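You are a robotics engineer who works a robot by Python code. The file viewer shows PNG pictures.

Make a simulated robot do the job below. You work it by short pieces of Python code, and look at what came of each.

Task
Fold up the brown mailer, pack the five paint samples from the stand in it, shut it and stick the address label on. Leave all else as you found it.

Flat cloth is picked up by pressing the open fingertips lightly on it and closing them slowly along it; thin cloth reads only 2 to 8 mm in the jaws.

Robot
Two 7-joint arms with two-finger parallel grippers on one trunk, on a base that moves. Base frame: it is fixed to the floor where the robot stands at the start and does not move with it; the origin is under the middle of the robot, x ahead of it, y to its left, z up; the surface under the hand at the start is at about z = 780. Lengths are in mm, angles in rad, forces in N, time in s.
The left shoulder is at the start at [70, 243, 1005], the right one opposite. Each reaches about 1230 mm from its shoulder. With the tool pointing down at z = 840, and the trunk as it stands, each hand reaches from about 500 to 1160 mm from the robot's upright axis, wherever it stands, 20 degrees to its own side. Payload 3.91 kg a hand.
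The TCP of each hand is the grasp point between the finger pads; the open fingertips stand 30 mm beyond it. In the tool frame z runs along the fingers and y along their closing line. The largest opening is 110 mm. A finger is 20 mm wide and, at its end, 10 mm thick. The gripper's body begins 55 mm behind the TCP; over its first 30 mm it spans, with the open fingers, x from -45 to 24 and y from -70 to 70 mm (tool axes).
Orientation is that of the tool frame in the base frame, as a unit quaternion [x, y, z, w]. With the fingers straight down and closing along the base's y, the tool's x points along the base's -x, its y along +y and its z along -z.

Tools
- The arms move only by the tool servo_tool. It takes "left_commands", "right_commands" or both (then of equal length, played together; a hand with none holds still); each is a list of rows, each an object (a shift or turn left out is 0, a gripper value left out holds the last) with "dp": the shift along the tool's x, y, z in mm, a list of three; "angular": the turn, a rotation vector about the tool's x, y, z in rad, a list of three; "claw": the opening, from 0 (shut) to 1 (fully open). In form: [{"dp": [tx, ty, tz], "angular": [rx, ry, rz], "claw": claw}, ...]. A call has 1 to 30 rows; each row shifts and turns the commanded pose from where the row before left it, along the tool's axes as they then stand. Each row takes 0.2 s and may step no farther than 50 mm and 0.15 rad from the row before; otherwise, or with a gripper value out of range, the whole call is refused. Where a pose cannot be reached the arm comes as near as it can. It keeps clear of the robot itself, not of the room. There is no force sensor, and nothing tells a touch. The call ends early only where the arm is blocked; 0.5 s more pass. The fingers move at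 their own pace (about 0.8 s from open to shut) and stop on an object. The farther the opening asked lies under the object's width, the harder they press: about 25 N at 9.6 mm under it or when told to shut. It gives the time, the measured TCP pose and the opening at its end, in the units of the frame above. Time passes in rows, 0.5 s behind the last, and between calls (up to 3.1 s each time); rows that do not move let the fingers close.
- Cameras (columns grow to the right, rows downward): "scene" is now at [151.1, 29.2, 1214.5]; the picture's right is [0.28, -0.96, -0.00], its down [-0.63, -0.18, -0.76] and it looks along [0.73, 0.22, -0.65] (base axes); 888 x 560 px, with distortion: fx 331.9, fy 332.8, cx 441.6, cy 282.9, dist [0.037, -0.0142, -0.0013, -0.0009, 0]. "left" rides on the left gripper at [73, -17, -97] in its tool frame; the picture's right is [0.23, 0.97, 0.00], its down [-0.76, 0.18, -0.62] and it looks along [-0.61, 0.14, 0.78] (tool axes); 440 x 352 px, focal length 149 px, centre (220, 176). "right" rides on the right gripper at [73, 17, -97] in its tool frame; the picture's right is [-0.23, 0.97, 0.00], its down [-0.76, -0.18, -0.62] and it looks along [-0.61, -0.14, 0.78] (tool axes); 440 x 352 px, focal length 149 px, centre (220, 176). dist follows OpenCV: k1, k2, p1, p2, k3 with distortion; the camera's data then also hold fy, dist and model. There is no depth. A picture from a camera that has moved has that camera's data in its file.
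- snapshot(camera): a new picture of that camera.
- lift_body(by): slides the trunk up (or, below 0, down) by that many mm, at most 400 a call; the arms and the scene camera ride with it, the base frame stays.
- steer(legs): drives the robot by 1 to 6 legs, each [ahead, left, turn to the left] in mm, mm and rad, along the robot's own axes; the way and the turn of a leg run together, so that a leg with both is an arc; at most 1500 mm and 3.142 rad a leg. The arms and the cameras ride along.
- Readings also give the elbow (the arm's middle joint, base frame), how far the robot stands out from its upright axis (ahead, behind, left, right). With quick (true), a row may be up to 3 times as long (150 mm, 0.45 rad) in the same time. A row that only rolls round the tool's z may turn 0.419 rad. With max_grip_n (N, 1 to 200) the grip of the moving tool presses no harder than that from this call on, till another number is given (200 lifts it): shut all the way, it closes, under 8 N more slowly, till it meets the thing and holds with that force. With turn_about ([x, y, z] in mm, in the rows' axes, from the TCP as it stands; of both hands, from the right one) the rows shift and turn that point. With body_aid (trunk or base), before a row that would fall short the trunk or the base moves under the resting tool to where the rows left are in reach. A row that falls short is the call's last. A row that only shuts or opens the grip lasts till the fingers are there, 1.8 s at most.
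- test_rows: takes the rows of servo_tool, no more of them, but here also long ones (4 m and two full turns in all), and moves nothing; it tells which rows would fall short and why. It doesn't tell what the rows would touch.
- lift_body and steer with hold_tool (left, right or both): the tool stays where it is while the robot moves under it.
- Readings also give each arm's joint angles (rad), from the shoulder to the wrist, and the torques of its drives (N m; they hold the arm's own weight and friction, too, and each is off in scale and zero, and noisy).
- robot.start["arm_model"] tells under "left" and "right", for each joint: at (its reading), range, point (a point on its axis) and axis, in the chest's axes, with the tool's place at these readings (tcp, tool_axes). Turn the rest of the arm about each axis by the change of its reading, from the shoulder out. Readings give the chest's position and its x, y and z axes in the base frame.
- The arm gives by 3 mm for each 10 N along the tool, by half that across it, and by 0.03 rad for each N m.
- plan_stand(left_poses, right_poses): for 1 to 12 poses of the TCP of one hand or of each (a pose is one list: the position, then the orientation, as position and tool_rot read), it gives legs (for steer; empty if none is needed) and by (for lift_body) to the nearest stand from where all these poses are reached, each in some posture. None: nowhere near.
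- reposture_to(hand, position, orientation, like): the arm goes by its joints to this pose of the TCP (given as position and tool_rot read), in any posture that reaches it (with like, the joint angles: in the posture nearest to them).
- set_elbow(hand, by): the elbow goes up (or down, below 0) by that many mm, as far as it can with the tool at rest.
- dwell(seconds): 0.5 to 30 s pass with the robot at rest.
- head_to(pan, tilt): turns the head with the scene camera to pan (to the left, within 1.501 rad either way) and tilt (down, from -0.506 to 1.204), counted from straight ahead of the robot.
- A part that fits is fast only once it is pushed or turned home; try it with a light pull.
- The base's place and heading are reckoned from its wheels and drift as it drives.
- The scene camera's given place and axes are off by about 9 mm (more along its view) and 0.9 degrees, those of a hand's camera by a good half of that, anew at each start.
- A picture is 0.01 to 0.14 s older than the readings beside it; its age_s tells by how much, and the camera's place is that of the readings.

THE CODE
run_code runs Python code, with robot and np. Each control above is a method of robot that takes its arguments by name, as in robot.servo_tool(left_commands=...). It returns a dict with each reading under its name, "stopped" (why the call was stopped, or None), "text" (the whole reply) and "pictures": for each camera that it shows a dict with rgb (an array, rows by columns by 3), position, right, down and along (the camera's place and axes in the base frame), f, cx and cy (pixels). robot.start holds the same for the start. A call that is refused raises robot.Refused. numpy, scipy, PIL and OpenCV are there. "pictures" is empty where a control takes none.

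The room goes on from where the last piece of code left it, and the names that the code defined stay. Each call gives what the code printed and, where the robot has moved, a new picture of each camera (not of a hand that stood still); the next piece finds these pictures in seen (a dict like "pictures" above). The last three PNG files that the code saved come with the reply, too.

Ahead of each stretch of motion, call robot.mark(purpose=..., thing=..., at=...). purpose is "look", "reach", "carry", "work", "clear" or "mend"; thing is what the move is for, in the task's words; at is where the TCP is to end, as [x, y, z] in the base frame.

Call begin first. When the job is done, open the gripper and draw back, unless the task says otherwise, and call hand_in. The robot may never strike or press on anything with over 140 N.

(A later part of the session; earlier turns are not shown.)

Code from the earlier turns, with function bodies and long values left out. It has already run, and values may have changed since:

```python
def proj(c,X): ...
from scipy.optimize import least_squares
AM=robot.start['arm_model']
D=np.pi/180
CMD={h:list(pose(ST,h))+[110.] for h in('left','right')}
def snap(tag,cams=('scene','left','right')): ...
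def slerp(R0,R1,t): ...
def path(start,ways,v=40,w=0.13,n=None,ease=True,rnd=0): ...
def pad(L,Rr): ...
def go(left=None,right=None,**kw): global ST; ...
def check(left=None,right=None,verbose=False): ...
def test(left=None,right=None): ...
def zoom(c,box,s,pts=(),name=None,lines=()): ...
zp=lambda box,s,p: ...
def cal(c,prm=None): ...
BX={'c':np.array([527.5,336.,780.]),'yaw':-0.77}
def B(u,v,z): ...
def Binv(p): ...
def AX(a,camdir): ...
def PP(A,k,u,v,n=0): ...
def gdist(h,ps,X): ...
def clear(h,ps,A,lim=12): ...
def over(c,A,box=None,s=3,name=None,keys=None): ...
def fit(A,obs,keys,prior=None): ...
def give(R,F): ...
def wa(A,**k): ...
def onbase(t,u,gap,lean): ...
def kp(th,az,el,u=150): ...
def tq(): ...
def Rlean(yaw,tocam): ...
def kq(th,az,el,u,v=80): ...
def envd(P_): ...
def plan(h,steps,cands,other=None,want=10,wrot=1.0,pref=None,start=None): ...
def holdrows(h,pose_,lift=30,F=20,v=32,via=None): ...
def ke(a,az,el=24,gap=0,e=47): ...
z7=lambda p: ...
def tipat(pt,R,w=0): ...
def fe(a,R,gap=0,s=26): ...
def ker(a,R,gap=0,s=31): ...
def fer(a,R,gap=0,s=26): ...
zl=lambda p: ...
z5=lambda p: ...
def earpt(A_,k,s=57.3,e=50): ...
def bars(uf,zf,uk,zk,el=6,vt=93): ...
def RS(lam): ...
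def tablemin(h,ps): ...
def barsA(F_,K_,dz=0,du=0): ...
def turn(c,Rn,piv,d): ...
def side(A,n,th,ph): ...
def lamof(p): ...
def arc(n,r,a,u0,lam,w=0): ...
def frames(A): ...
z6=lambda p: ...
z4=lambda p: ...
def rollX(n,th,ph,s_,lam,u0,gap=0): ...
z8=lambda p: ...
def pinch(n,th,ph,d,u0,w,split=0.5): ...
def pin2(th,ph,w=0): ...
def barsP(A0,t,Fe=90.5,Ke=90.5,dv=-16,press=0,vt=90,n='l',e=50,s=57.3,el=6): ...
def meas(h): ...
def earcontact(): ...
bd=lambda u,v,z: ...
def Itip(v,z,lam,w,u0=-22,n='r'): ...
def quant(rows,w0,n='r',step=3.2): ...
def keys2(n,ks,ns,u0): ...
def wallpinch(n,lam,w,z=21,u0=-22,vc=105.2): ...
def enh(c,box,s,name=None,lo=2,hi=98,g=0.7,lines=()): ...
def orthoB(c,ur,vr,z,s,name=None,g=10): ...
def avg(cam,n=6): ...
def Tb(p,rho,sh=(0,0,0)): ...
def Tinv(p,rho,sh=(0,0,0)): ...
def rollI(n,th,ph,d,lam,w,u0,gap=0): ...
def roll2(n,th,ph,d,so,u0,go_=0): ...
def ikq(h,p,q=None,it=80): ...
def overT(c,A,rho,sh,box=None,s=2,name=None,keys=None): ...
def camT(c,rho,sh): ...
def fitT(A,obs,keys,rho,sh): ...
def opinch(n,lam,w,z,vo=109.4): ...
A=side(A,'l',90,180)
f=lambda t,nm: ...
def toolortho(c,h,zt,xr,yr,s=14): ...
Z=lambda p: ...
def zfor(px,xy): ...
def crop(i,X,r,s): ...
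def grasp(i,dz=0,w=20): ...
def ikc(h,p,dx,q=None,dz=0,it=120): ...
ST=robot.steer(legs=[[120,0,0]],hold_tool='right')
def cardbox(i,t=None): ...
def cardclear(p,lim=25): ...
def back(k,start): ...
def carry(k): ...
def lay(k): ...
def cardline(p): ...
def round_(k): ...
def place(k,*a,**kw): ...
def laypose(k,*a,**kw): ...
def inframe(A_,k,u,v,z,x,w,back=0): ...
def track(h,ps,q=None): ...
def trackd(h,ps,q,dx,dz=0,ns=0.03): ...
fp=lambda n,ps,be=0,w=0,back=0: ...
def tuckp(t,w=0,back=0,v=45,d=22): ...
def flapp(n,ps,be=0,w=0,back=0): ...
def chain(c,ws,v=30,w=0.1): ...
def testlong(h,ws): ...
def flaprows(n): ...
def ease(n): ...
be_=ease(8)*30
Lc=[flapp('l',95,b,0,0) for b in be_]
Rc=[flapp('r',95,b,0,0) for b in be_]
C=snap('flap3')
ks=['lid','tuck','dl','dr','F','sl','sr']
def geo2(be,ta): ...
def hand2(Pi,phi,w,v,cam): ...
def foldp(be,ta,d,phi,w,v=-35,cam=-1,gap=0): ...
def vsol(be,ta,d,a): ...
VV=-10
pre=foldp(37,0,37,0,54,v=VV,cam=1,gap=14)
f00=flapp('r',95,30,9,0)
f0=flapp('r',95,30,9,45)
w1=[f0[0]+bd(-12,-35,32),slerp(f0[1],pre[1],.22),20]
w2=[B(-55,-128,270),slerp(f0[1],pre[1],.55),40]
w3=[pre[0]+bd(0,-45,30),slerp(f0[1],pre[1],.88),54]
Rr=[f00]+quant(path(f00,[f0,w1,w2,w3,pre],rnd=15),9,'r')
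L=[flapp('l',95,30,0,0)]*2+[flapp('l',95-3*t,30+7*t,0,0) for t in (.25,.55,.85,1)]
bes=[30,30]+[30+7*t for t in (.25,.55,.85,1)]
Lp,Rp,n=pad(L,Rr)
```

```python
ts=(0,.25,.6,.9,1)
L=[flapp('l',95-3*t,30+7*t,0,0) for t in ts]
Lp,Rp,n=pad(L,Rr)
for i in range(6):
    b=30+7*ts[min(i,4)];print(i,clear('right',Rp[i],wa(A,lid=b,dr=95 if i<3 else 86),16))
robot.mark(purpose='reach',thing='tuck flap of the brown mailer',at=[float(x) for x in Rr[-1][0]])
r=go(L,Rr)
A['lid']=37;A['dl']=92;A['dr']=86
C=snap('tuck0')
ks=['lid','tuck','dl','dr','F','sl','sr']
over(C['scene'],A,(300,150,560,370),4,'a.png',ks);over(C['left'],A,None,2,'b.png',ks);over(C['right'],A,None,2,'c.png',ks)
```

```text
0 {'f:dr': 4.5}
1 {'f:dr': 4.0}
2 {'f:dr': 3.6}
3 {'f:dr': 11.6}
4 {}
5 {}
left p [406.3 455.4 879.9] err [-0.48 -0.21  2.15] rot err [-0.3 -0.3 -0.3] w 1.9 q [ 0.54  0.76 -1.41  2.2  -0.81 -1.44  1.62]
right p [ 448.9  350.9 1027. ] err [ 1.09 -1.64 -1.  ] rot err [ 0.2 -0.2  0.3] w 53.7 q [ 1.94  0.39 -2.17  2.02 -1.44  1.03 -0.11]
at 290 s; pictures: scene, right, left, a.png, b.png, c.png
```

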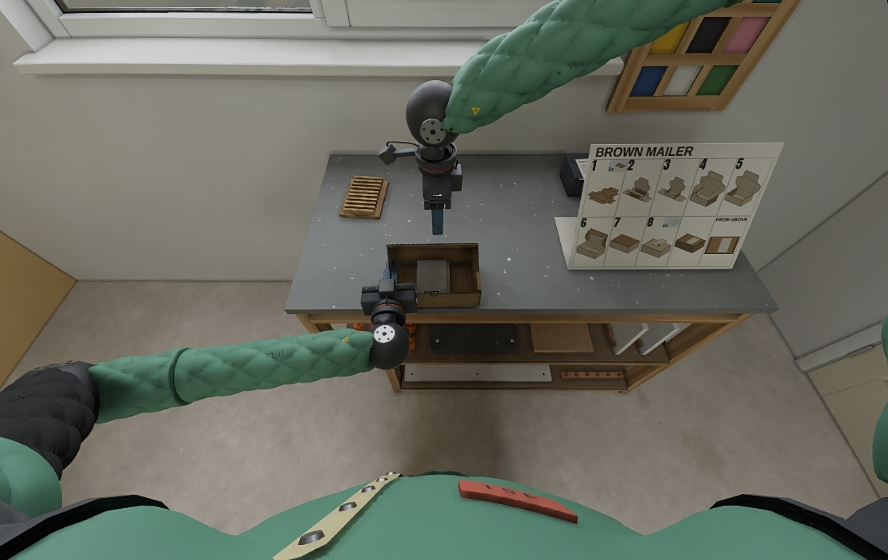

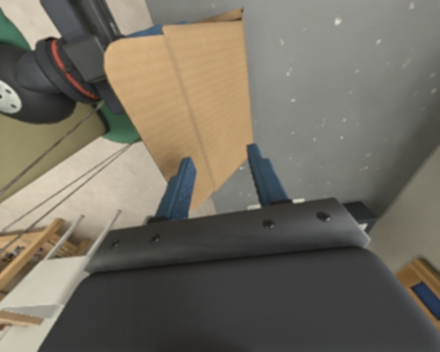

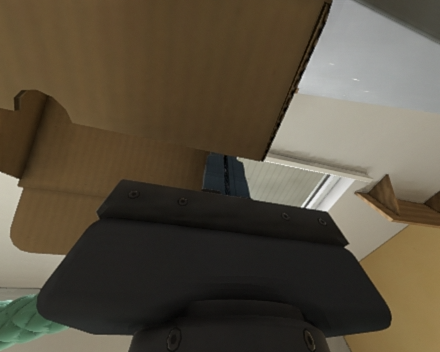

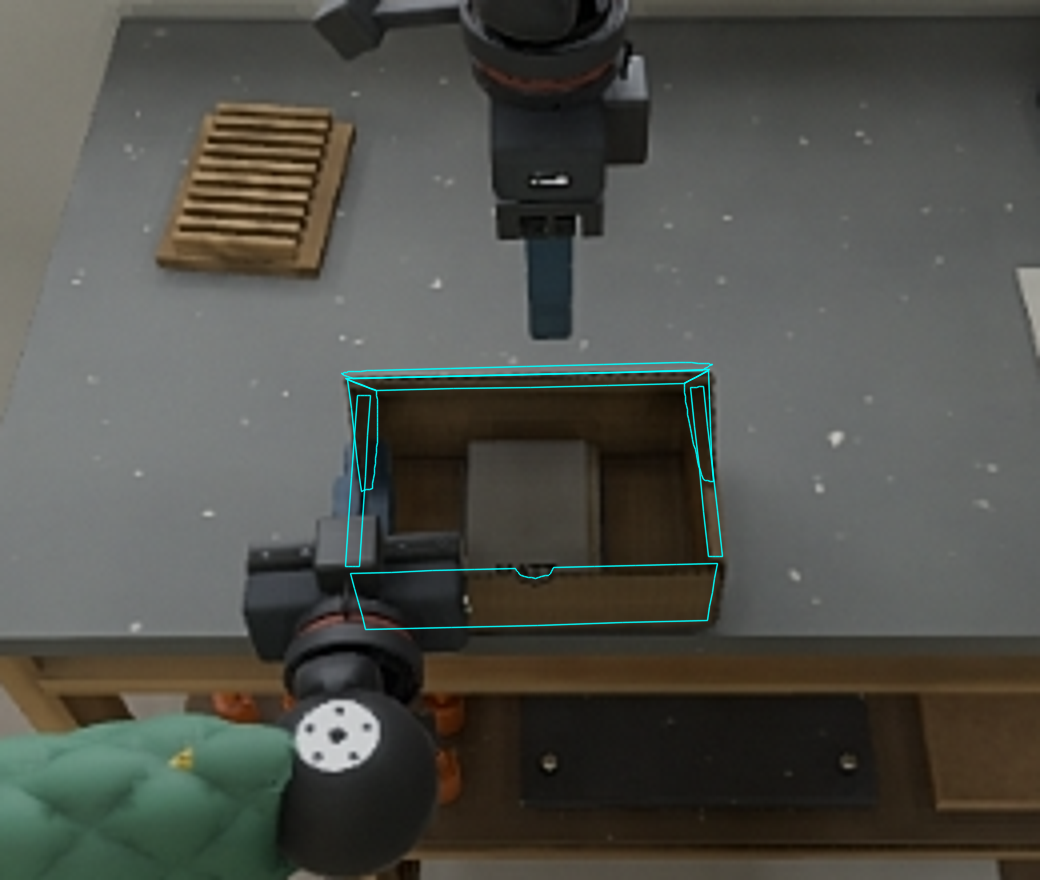

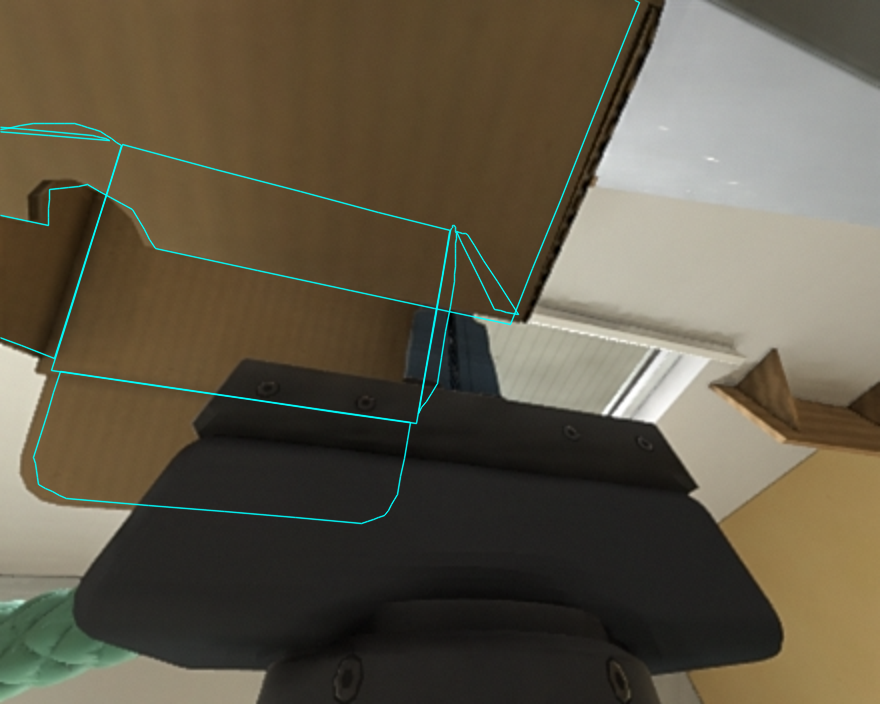

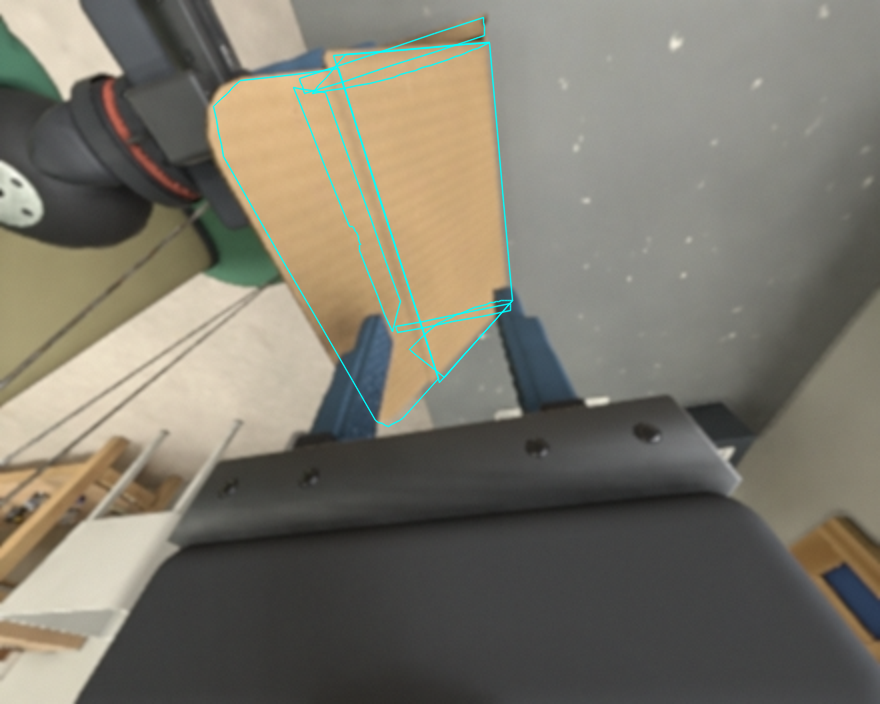

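```python
cs=avg('scene',6);cr=avg('right',4);cl=avg('left',4)
zoom(cs,(375,230,495,320),9,name='a.png');zoom(cr,(90,0,280,220),5,name='b.png')
```

```text
at 290 s; pictures: a.png, b.png
```

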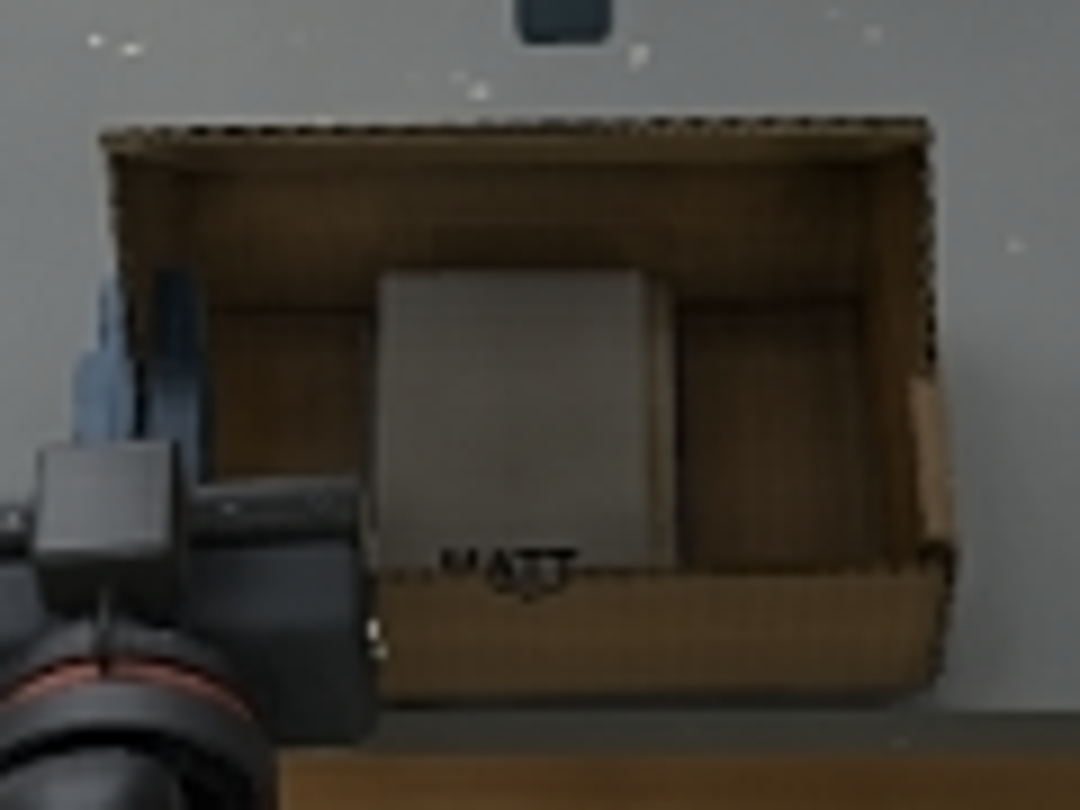

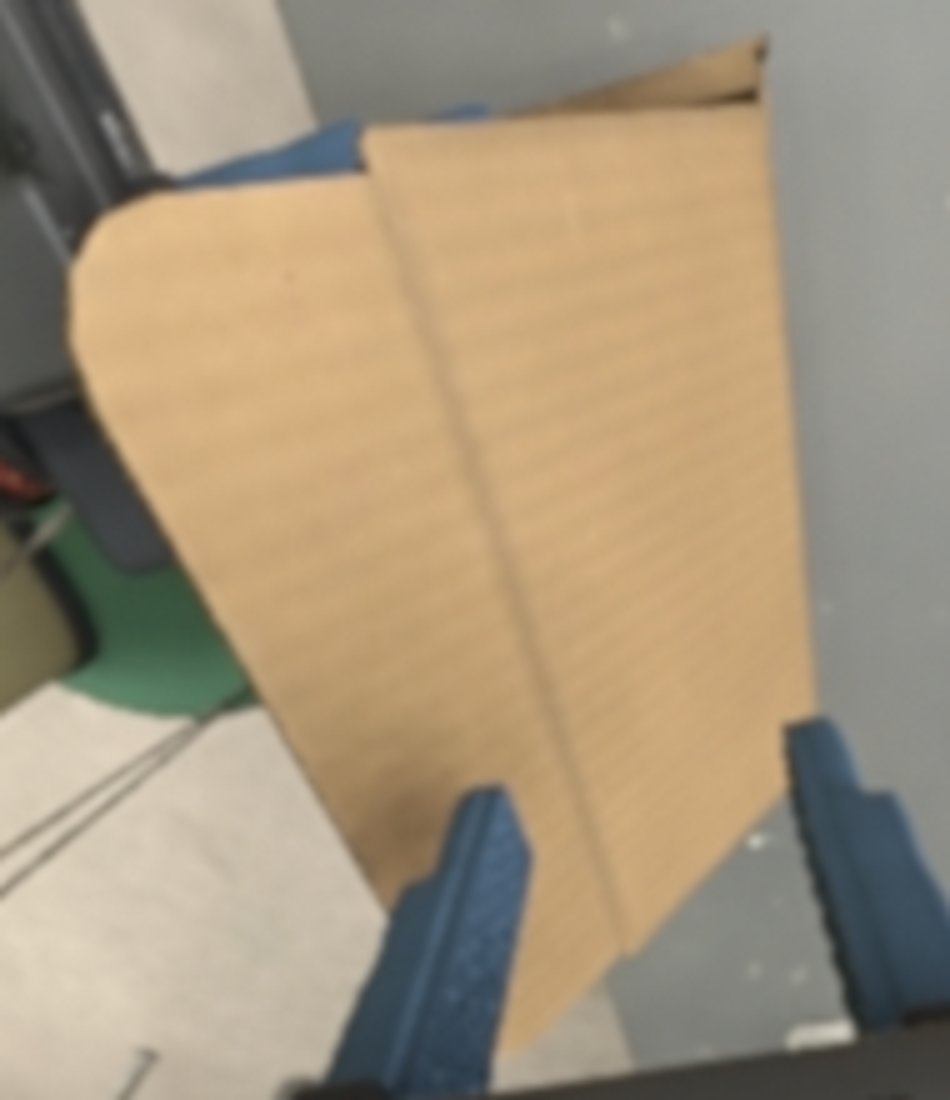

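```python
bs,bb=(375,230,495,320),(90,0,280,220)
BX0={'c':BX['c'].copy(),'yaw':BX['yaw']}
obs=[(cr,'lid',264.5,97.6,zp(bb,5,(361,128))),(cr,'lid',264.5,92.5,zp(bb,5,(368,174))),(cr,'lid',134.7,97.6,zp(bb,5,(760,103))),(cr,'lid',264.5,-97.6,zp(bb,5,(630,957))),
(cr,'tuck',308,92.5,zp(bb,5,(165,191))),(cr,'tuck',326.5,74,zp(bb,5,(72,335))),
(cs,'F',-135.3,-105,zp(bs,9,(943,565))),(cs,'F',-66.7,-105,zp(bs,9,(930,688))),(cs,'F',-124,0,zp(bs,9,(527,601))),(cs,'tuck',321,-87,zp(bs,9,(925,122))),(cs,'tuck',321,87,zp(bs,9,(104,138)))]
fit(A,obs,['x','y','yaw','lid','tuck'])
print(BX0)
ks=['lid','tuck','dl','dr','F','sl','sr']
over(cs,A,bs,9,'a.png',ks);over(cr,A,bb,5,'b.png',ks);over(cl,A,None,2,'c.png',ks)
```

```text
{'x': 436.0, 'y': 363.1, 'yaw': 1.2, 'lid': 37.5, 'tuck': -0.7} res [-0.6  0.   0.8 -0.8  0.6  0.1 -0.2 -0.  -8.8  0.6  1.1  9.6 -1.   0.1 -2.2  0.6 -0.7 -0.7 -2.3 -0.2 -0.5 -0.7]
{'c': array([440.3 , 362.29, 780.2 ]), 'yaw': np.float64(2.0027117715084026)}
at 290 s; pictures: a.png, b.png, c.png
```

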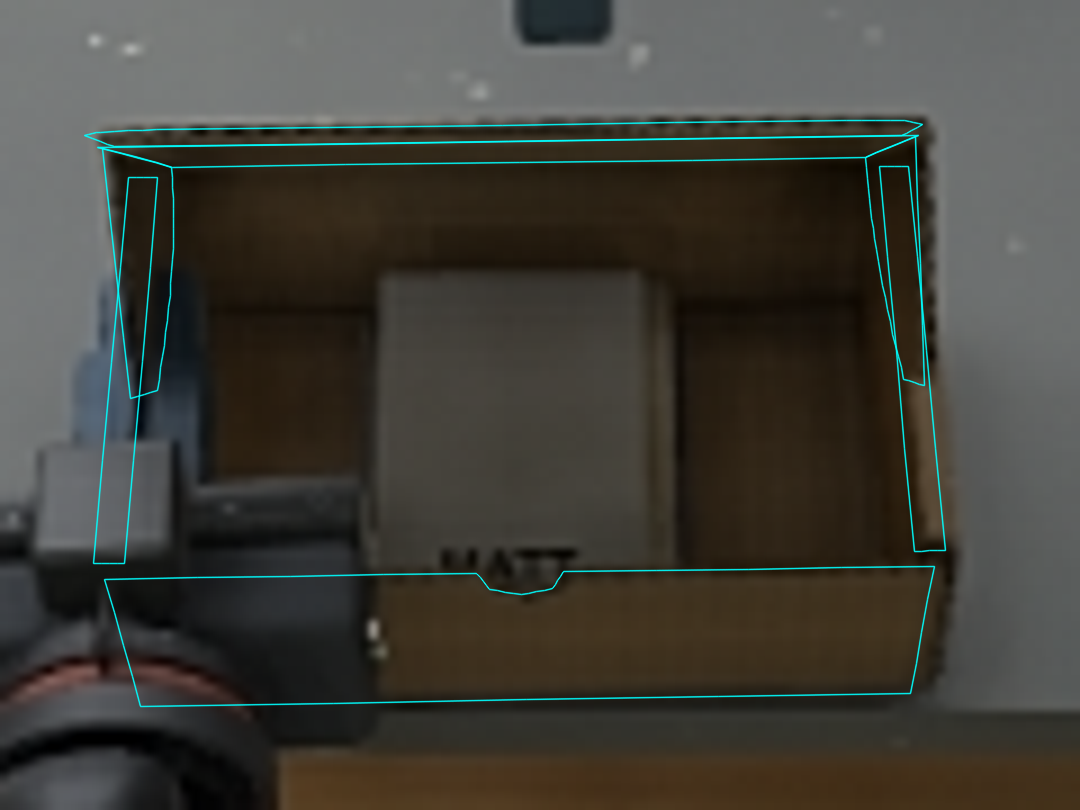

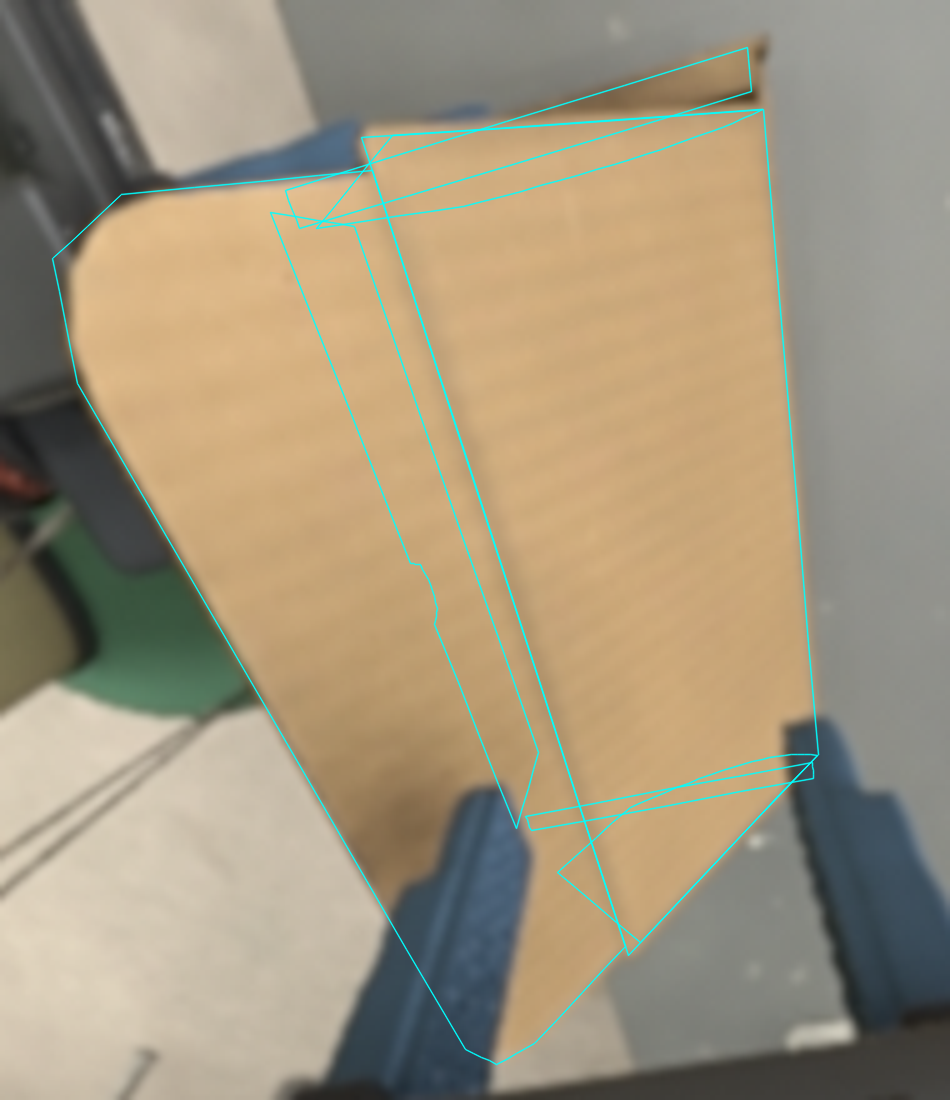

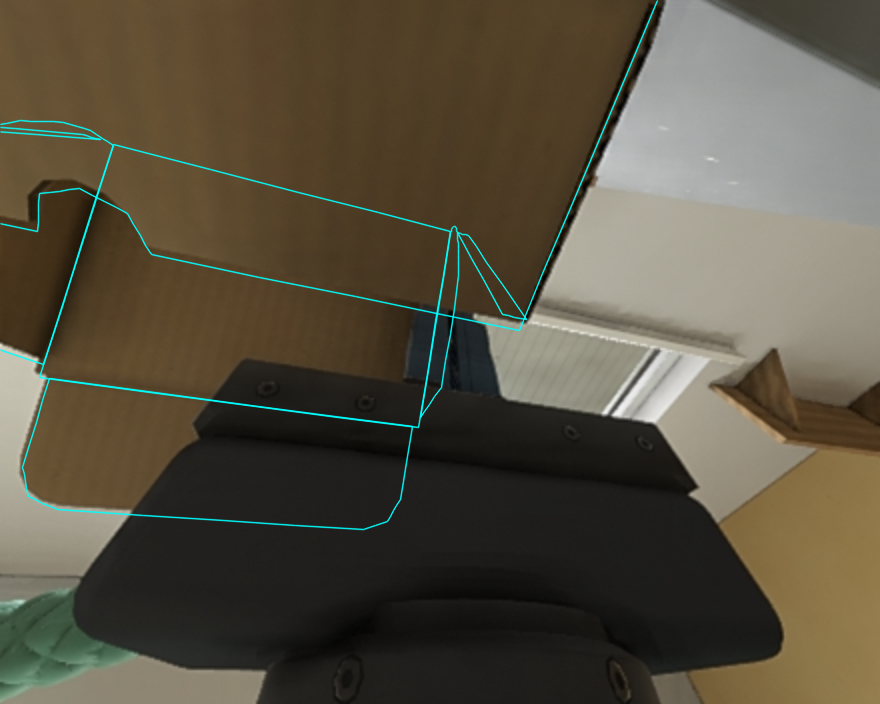

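```python
A['tuck']=0;BX['c'][1]=362.0;b0=A['lid']
Pi,phV,wV=vsol(b0,113,37,38);print(Pi,phV,wV)
off=np.array([-0.6,0,1.2])
def o_(p): return [p[0]+off,p[1],p[2]]
taus=[4,13,25,38,51,64,77,89,99,106,111,113]
ws=[54]*8+[54,50,46,46]
Rr=[o_(foldp(b0,0,37,0,54,v=VV,cam=1,gap=6))]+[o_(foldp(b0,t,37,phV*t/113,w,v=VV,cam=1)) for t,w in zip(taus,ws)]
for t,p in zip([0]+taus,Rr):
    A_=wa(A,tuck=t);print(t,np.round(Binv(p[0]),1),clear('right',[p[0]-off,p[1],p[2]],A_,10),clear('left',meas('left')[:2]+[2],A_,12))
check(None,Rr);test(None,Rr)
```

```text
[-32.66 139.57] 3.383899961924929 43.237864619321314
0 [ -1.1 -10.  243.2] {'f:tuck': 6.5} {'f:dl': 0.3}
4 [ -8.4 -10.  237.6] {'f:tuck': 1.2} {'f:dl': 0.3}
13 [-13.6 -10.  232.7] {'f:tuck': 1.2} {'f:dl': 0.3}
25 [-19.2 -10.  224.9] {'f:tuck': 1.3} {'f:dl': 0.3}
38 [-23.3 -10.  215.5] {'f:tuck': 1.3} {'f:dl': 0.3}
51 [-25.1 -10.  205.5] {'f:tuck': 1.2} {'f:dl': 0.3}
64 [-24.8 -10.  196.9] {'f:tuck': 1.5} {'B:tuck': 5.5, 'f:dl': 0.3}
77 [-22.6 -10.  189. ] {'f:lid': 8.1, 'f:tuck': 1.5} {'B:tuck': 5.3, 'f:dl': 0.3}
89 [-19.  -10.  182.4] {'f:lid': 7.1, 'f:tuck': 1.5} {'f:dl': 0.3}
99 [-15.  -10.  177.6] {'f:lid': 7.7, 'f:tuck': 1.5} {'f:dl': 0.3}
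106 [-13.7 -10.  174.7] {'f:lid': 5.2, 'f:tuck': 1.5} {'f:tuck': 8.4, 'f:dl': 0.3}
111 [-13.1 -10.  172.7] {'f:lid': 3.0, 'f:tuck': 1.5} {'f:tuck': 6.2, 'f:dl': 0.3}
113 [-12.1 -10.  172.1] {'f:lid': 3.8, 'f:tuck': 1.5} {'f:tuck': 5.5, 'f:dl': 0.3}
13 rows {'right ikerr': (-0.0, 12), 'right margin': (0.44, 5), 'right zmin': (920.38, 12), 'right body zmin': (1003.05, 12), 'right sheet': (258.58, 12), 'right stand': (261.08, 12), 'right disp': (434.47, 12), 'right wall': (398.98, 0), 'hands': (28.33, 7)}
{'left': array([ 0.29,  0.7 , -1.11,  2.19, -0.85, -1.28,  1.47]), 'right': array([ 1.53,  0.5 , -1.86,  2.03, -1.81,  1.31, -0.01])}
every row is in reach
at 290 s; pictures: scene
```

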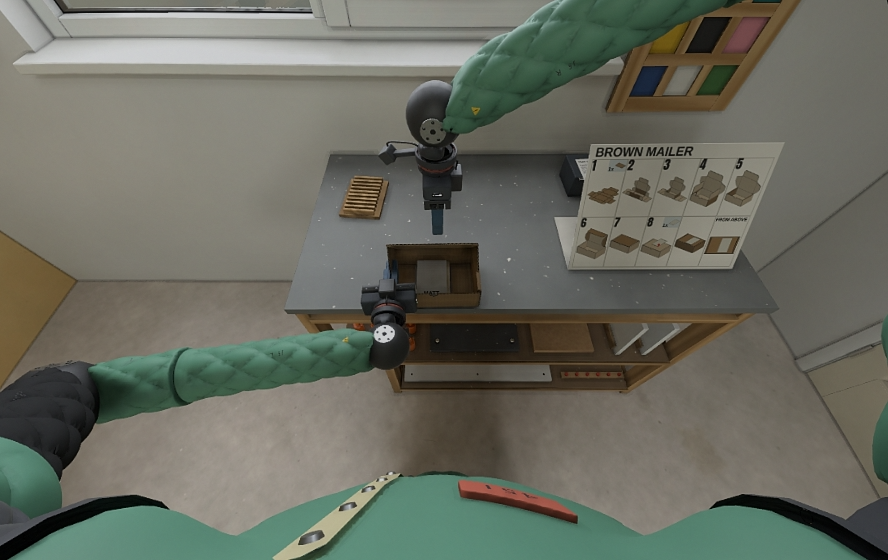

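```python
robot.mark(purpose='work',thing='tuck flap of the brown mailer',at=[float(x) for x in Rr[-1][0]])
r=go(None,Rr)
A['tuck']=113
C=snap('tuck1')
over(C['scene'],A,(350,190,520,330),6,'a.png',ks);over(C['left'],A,None,2,'b.png',ks);over(C['right'],A,None,2,'c.png',ks)
```

```text
left p [407.  455.3 878.3] err [ 0.22 -0.31  0.55] rot err [ 0.  -0.3  0.1] w 1.9 q [ 0.54  0.76 -1.41  2.2  -0.81 -1.45  1.62]
right p [425.3 350.6 953.4] err [ 1.13 -1.17  1.12] rot err [ 0.1  0.1 -0.2] w 44.1 q [ 1.87  0.34 -2.25  2.05 -1.64  0.94  0.07]
at 293 s; pictures: scene, right, a.png, b.png, c.png
```

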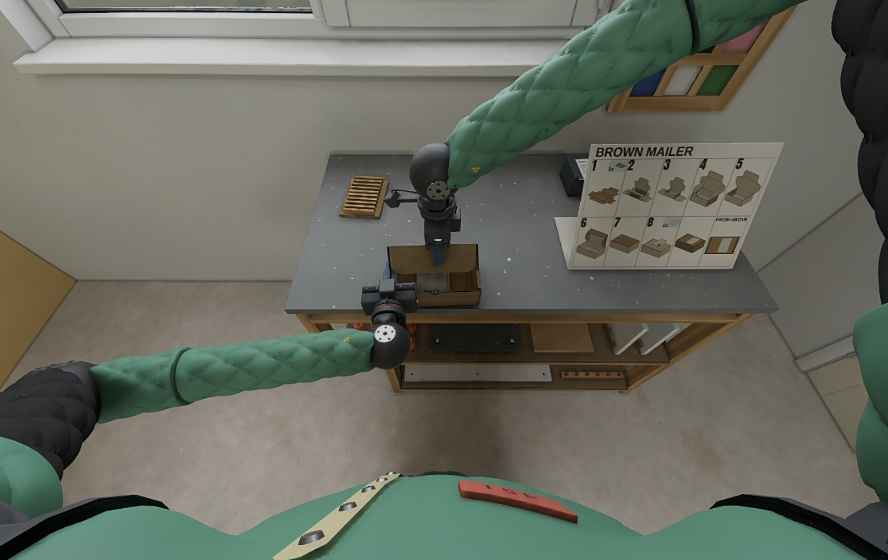

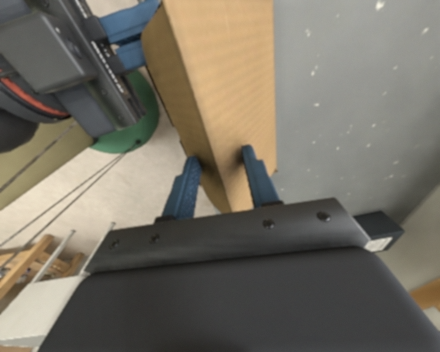

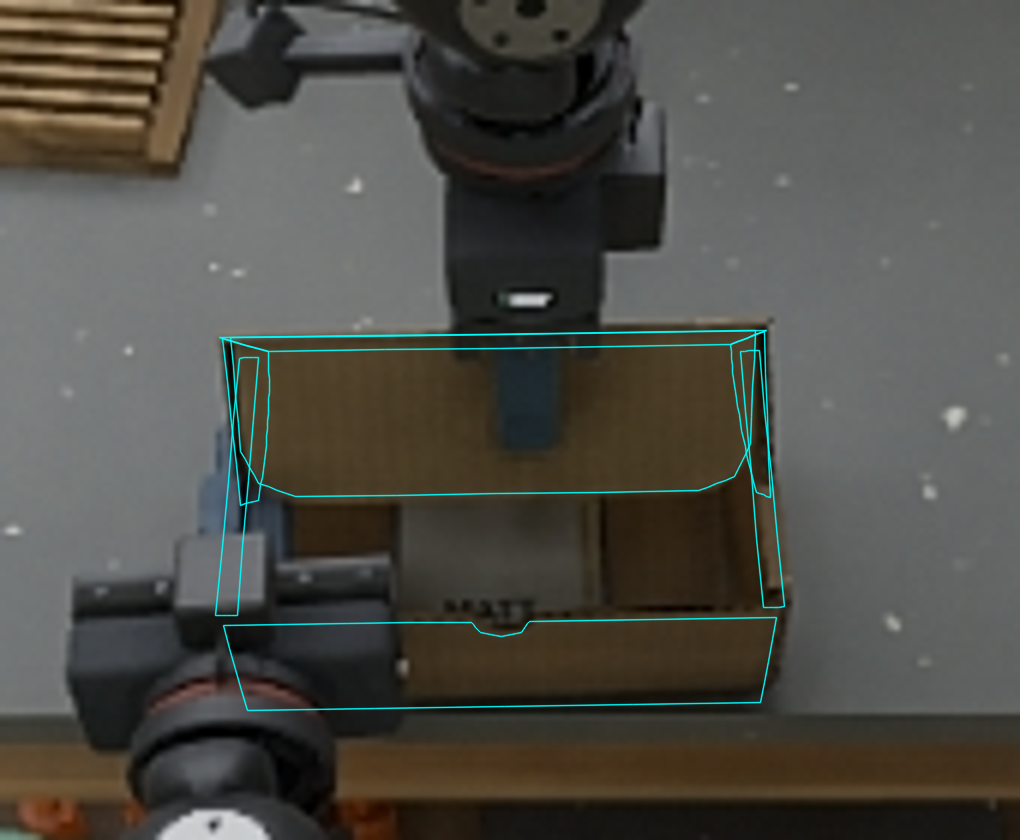

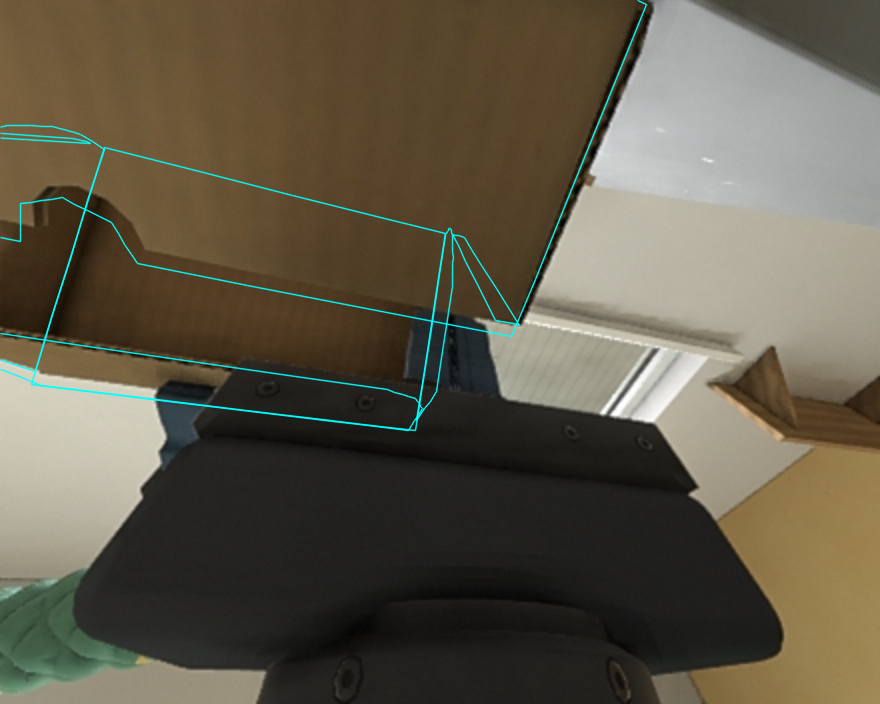

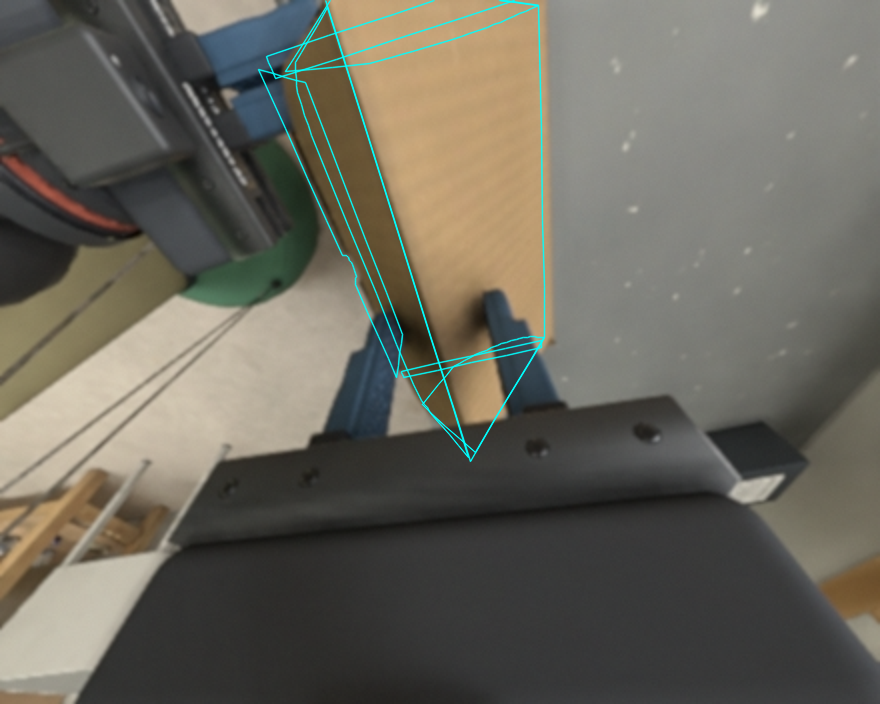

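```python
cs=avg('scene',6);cr=avg('right',4);cl=avg('left',4)
print(cs['st'].get('right_width'),ST['right_width'])
bs,bb,bl=(375,230,495,320),(120,0,300,230),(0,70,280,230)
enh(cs,bs,9,'a.png');zoom(cr,bb,5,name='b.png');enh(cl,bl,4,'c.png',hi=80)
```

```text
44.1 44.1
at 293 s; pictures: a.png, b.png, c.png
```

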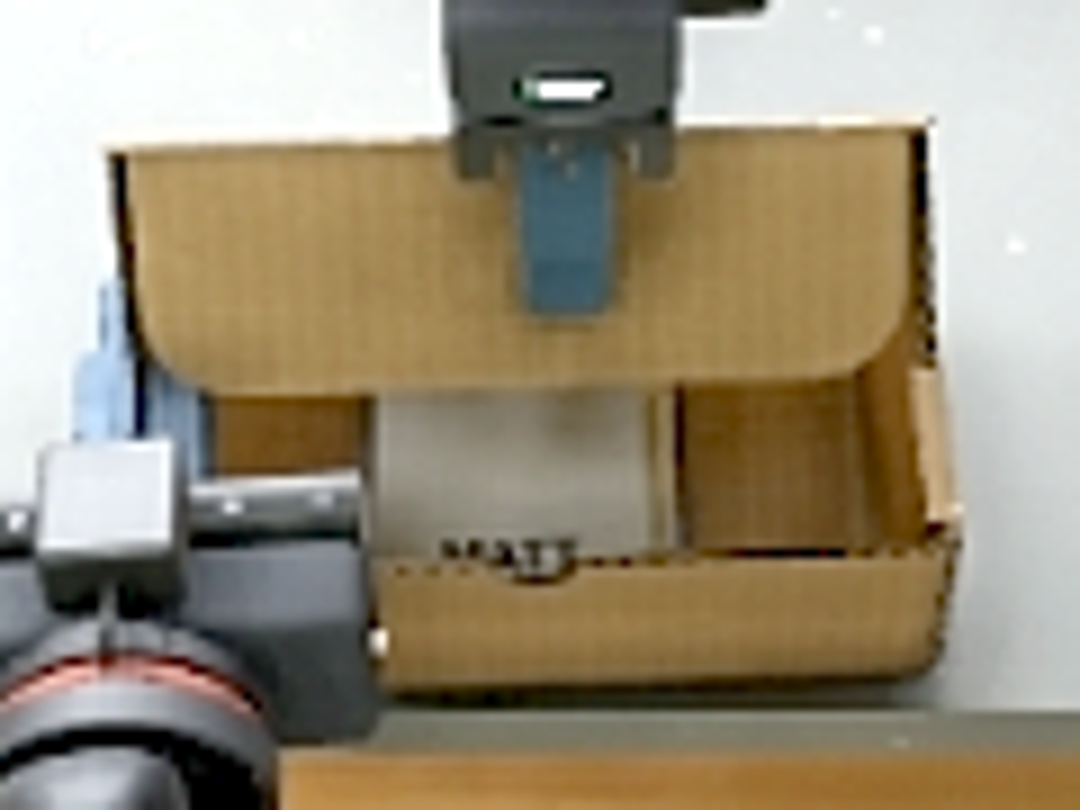

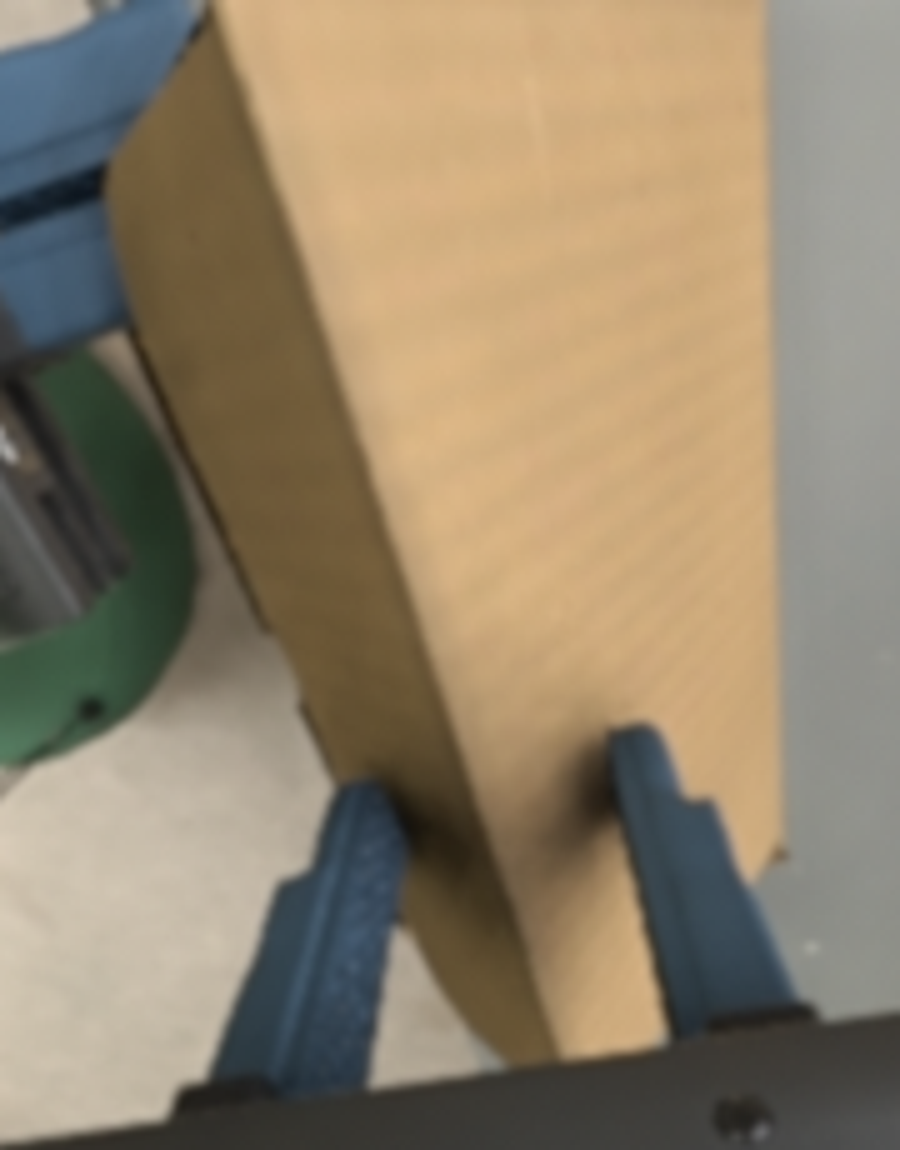

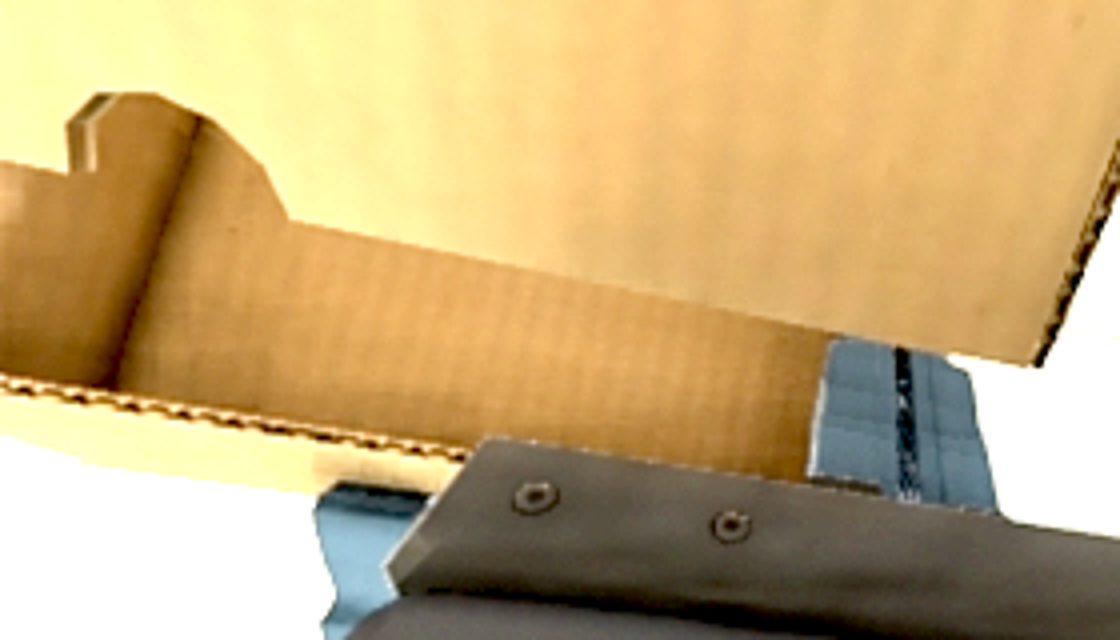

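```python
def fit2(A,obs,lines,keys,pw=0.02):
    "obs: points; lines: (camera, panel, (u0,v0),(u1,v1), n, [pixels on that edge])"
    def put(x):
        for k,t in zip(keys,x):
            if k=='x':BX['c'][0]=t
            elif k=='y':BX['c'][1]=t
            elif k=='yaw':BX['yaw']=t
            else:A[k]=float(t)
    g=lambda k:BX['c'][0] if k=='x' else BX['c'][1] if k=='y' else BX['yaw'] if k=='yaw' else A[k]
    x0=np.array([g(k) for k in keys],float)
    obs=[(cal(o[0]),)+tuple(o[1:]) for o in obs];lines=[(cal(o[0]),)+tuple(o[1:]) for o in lines]
    def f(x):
        put(x);r=[proj(c,PP(A,k,u,v))-np.array(uv) for c,k,u,v,uv in obs]
        for c,k,a,b,n,px in lines:
            P0,P1=PP(A,k,*a,n),PP(A,k,*b,n);Q=proj(c,P0+(P1-P0)*np.linspace(-.1,1.1,13)[:,None])
            for p in px:
                i=np.argmin(np.linalg.norm((Q[1:]+Q[:-1])/2-p,axis=1));d=Q[i+1]-Q[i];d/=np.linalg.norm(d);e=p-Q[i];r.append([d[0]*e[1]-d[1]*e[0]])
        return np.concatenate(r+[(x-x0)*pw])
    s=least_squares(f,x0,loss='soft_l1',diff_step=1e-4);put(s.x);print({k:round(float(t),1) for k,t in zip(keys,s.x)},'res',np.round(f(s.x)[:-len(keys)],1))
S=lambda *p:zp(bs,9,p);Rz=lambda *p:zp(bb,5,p);Lz=lambda *p:zp(bl,4,p)
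obs=[(cs,'F',-135.3,-105,S(942,546)),(cs,'F',-124,0,S(540,582)),(cs,'lid',264.5,96.5,S(112,148)),(cs,'lid',264.5,-96.5,S(924,122)),
(cl,'F',-135.3,105,Lz(1036,365)),(cl,'F',-135.3,11,Lz(289,217))]
lines=[(cs,'tuck',(326.5,-74),(326.5,74),0,[S(250,395),S(500,388),S(800,378)]),(cs,'F',(-66.7,-105),(-66.7,105),-1.1,[S(420,690),S(880,677)]),
(cr,'lid',(134.7,-96.5),(134.7,96.5),-1.1,[Rz(767,50),Rz(775,450),Rz(782,800)]),(cr,'tuck',(326.5,-74),(326.5,74),-1.1,[Rz(135,320),Rz(230,545),Rz(330,765)]),
(cr,'tuck',(264.5,-92),(264.5,92),-1.1,[Rz(213,20),Rz(375,480),Rz(545,1020)]),(cl,'tuck',(326.5,-74),(326.5,74),0,[Lz(20,382),Lz(440,452)])]
fit2(A,obs,lines,['x','y','yaw','lid','tuck'])
print(clear('right',meas('right'),A,10),clear('left',meas('left'),A,10))
over(cs,A,bs,9,'a.png',ks);over(cr,A,bb,5,'b.png',ks);over(cl,A,bl,4,'c.png',ks)
```

```text
{'x': 441.0, 'y': 361.9, 'yaw': 2.4, 'lid': 39.2, 'tuck': 107.0} res [ 0.1 -0.5 -0.8 -0.5 -0.5  0.5  0.   0.6 -7.   4.1  0.1  4.   0.  -0.1 -0.1  0.1 -0.2 -0.5 -0.6 -0.6 -0.9 -2.  -1.7  0.   1.7 -0.1 -2.7 -1.6]
{'f:lid': 2.8, 'f:tuck': 2.0} {'f:tuck': 7.0, 'f:dl': 0.7}
at 293 s; pictures: a.png, b.png, c.png
```

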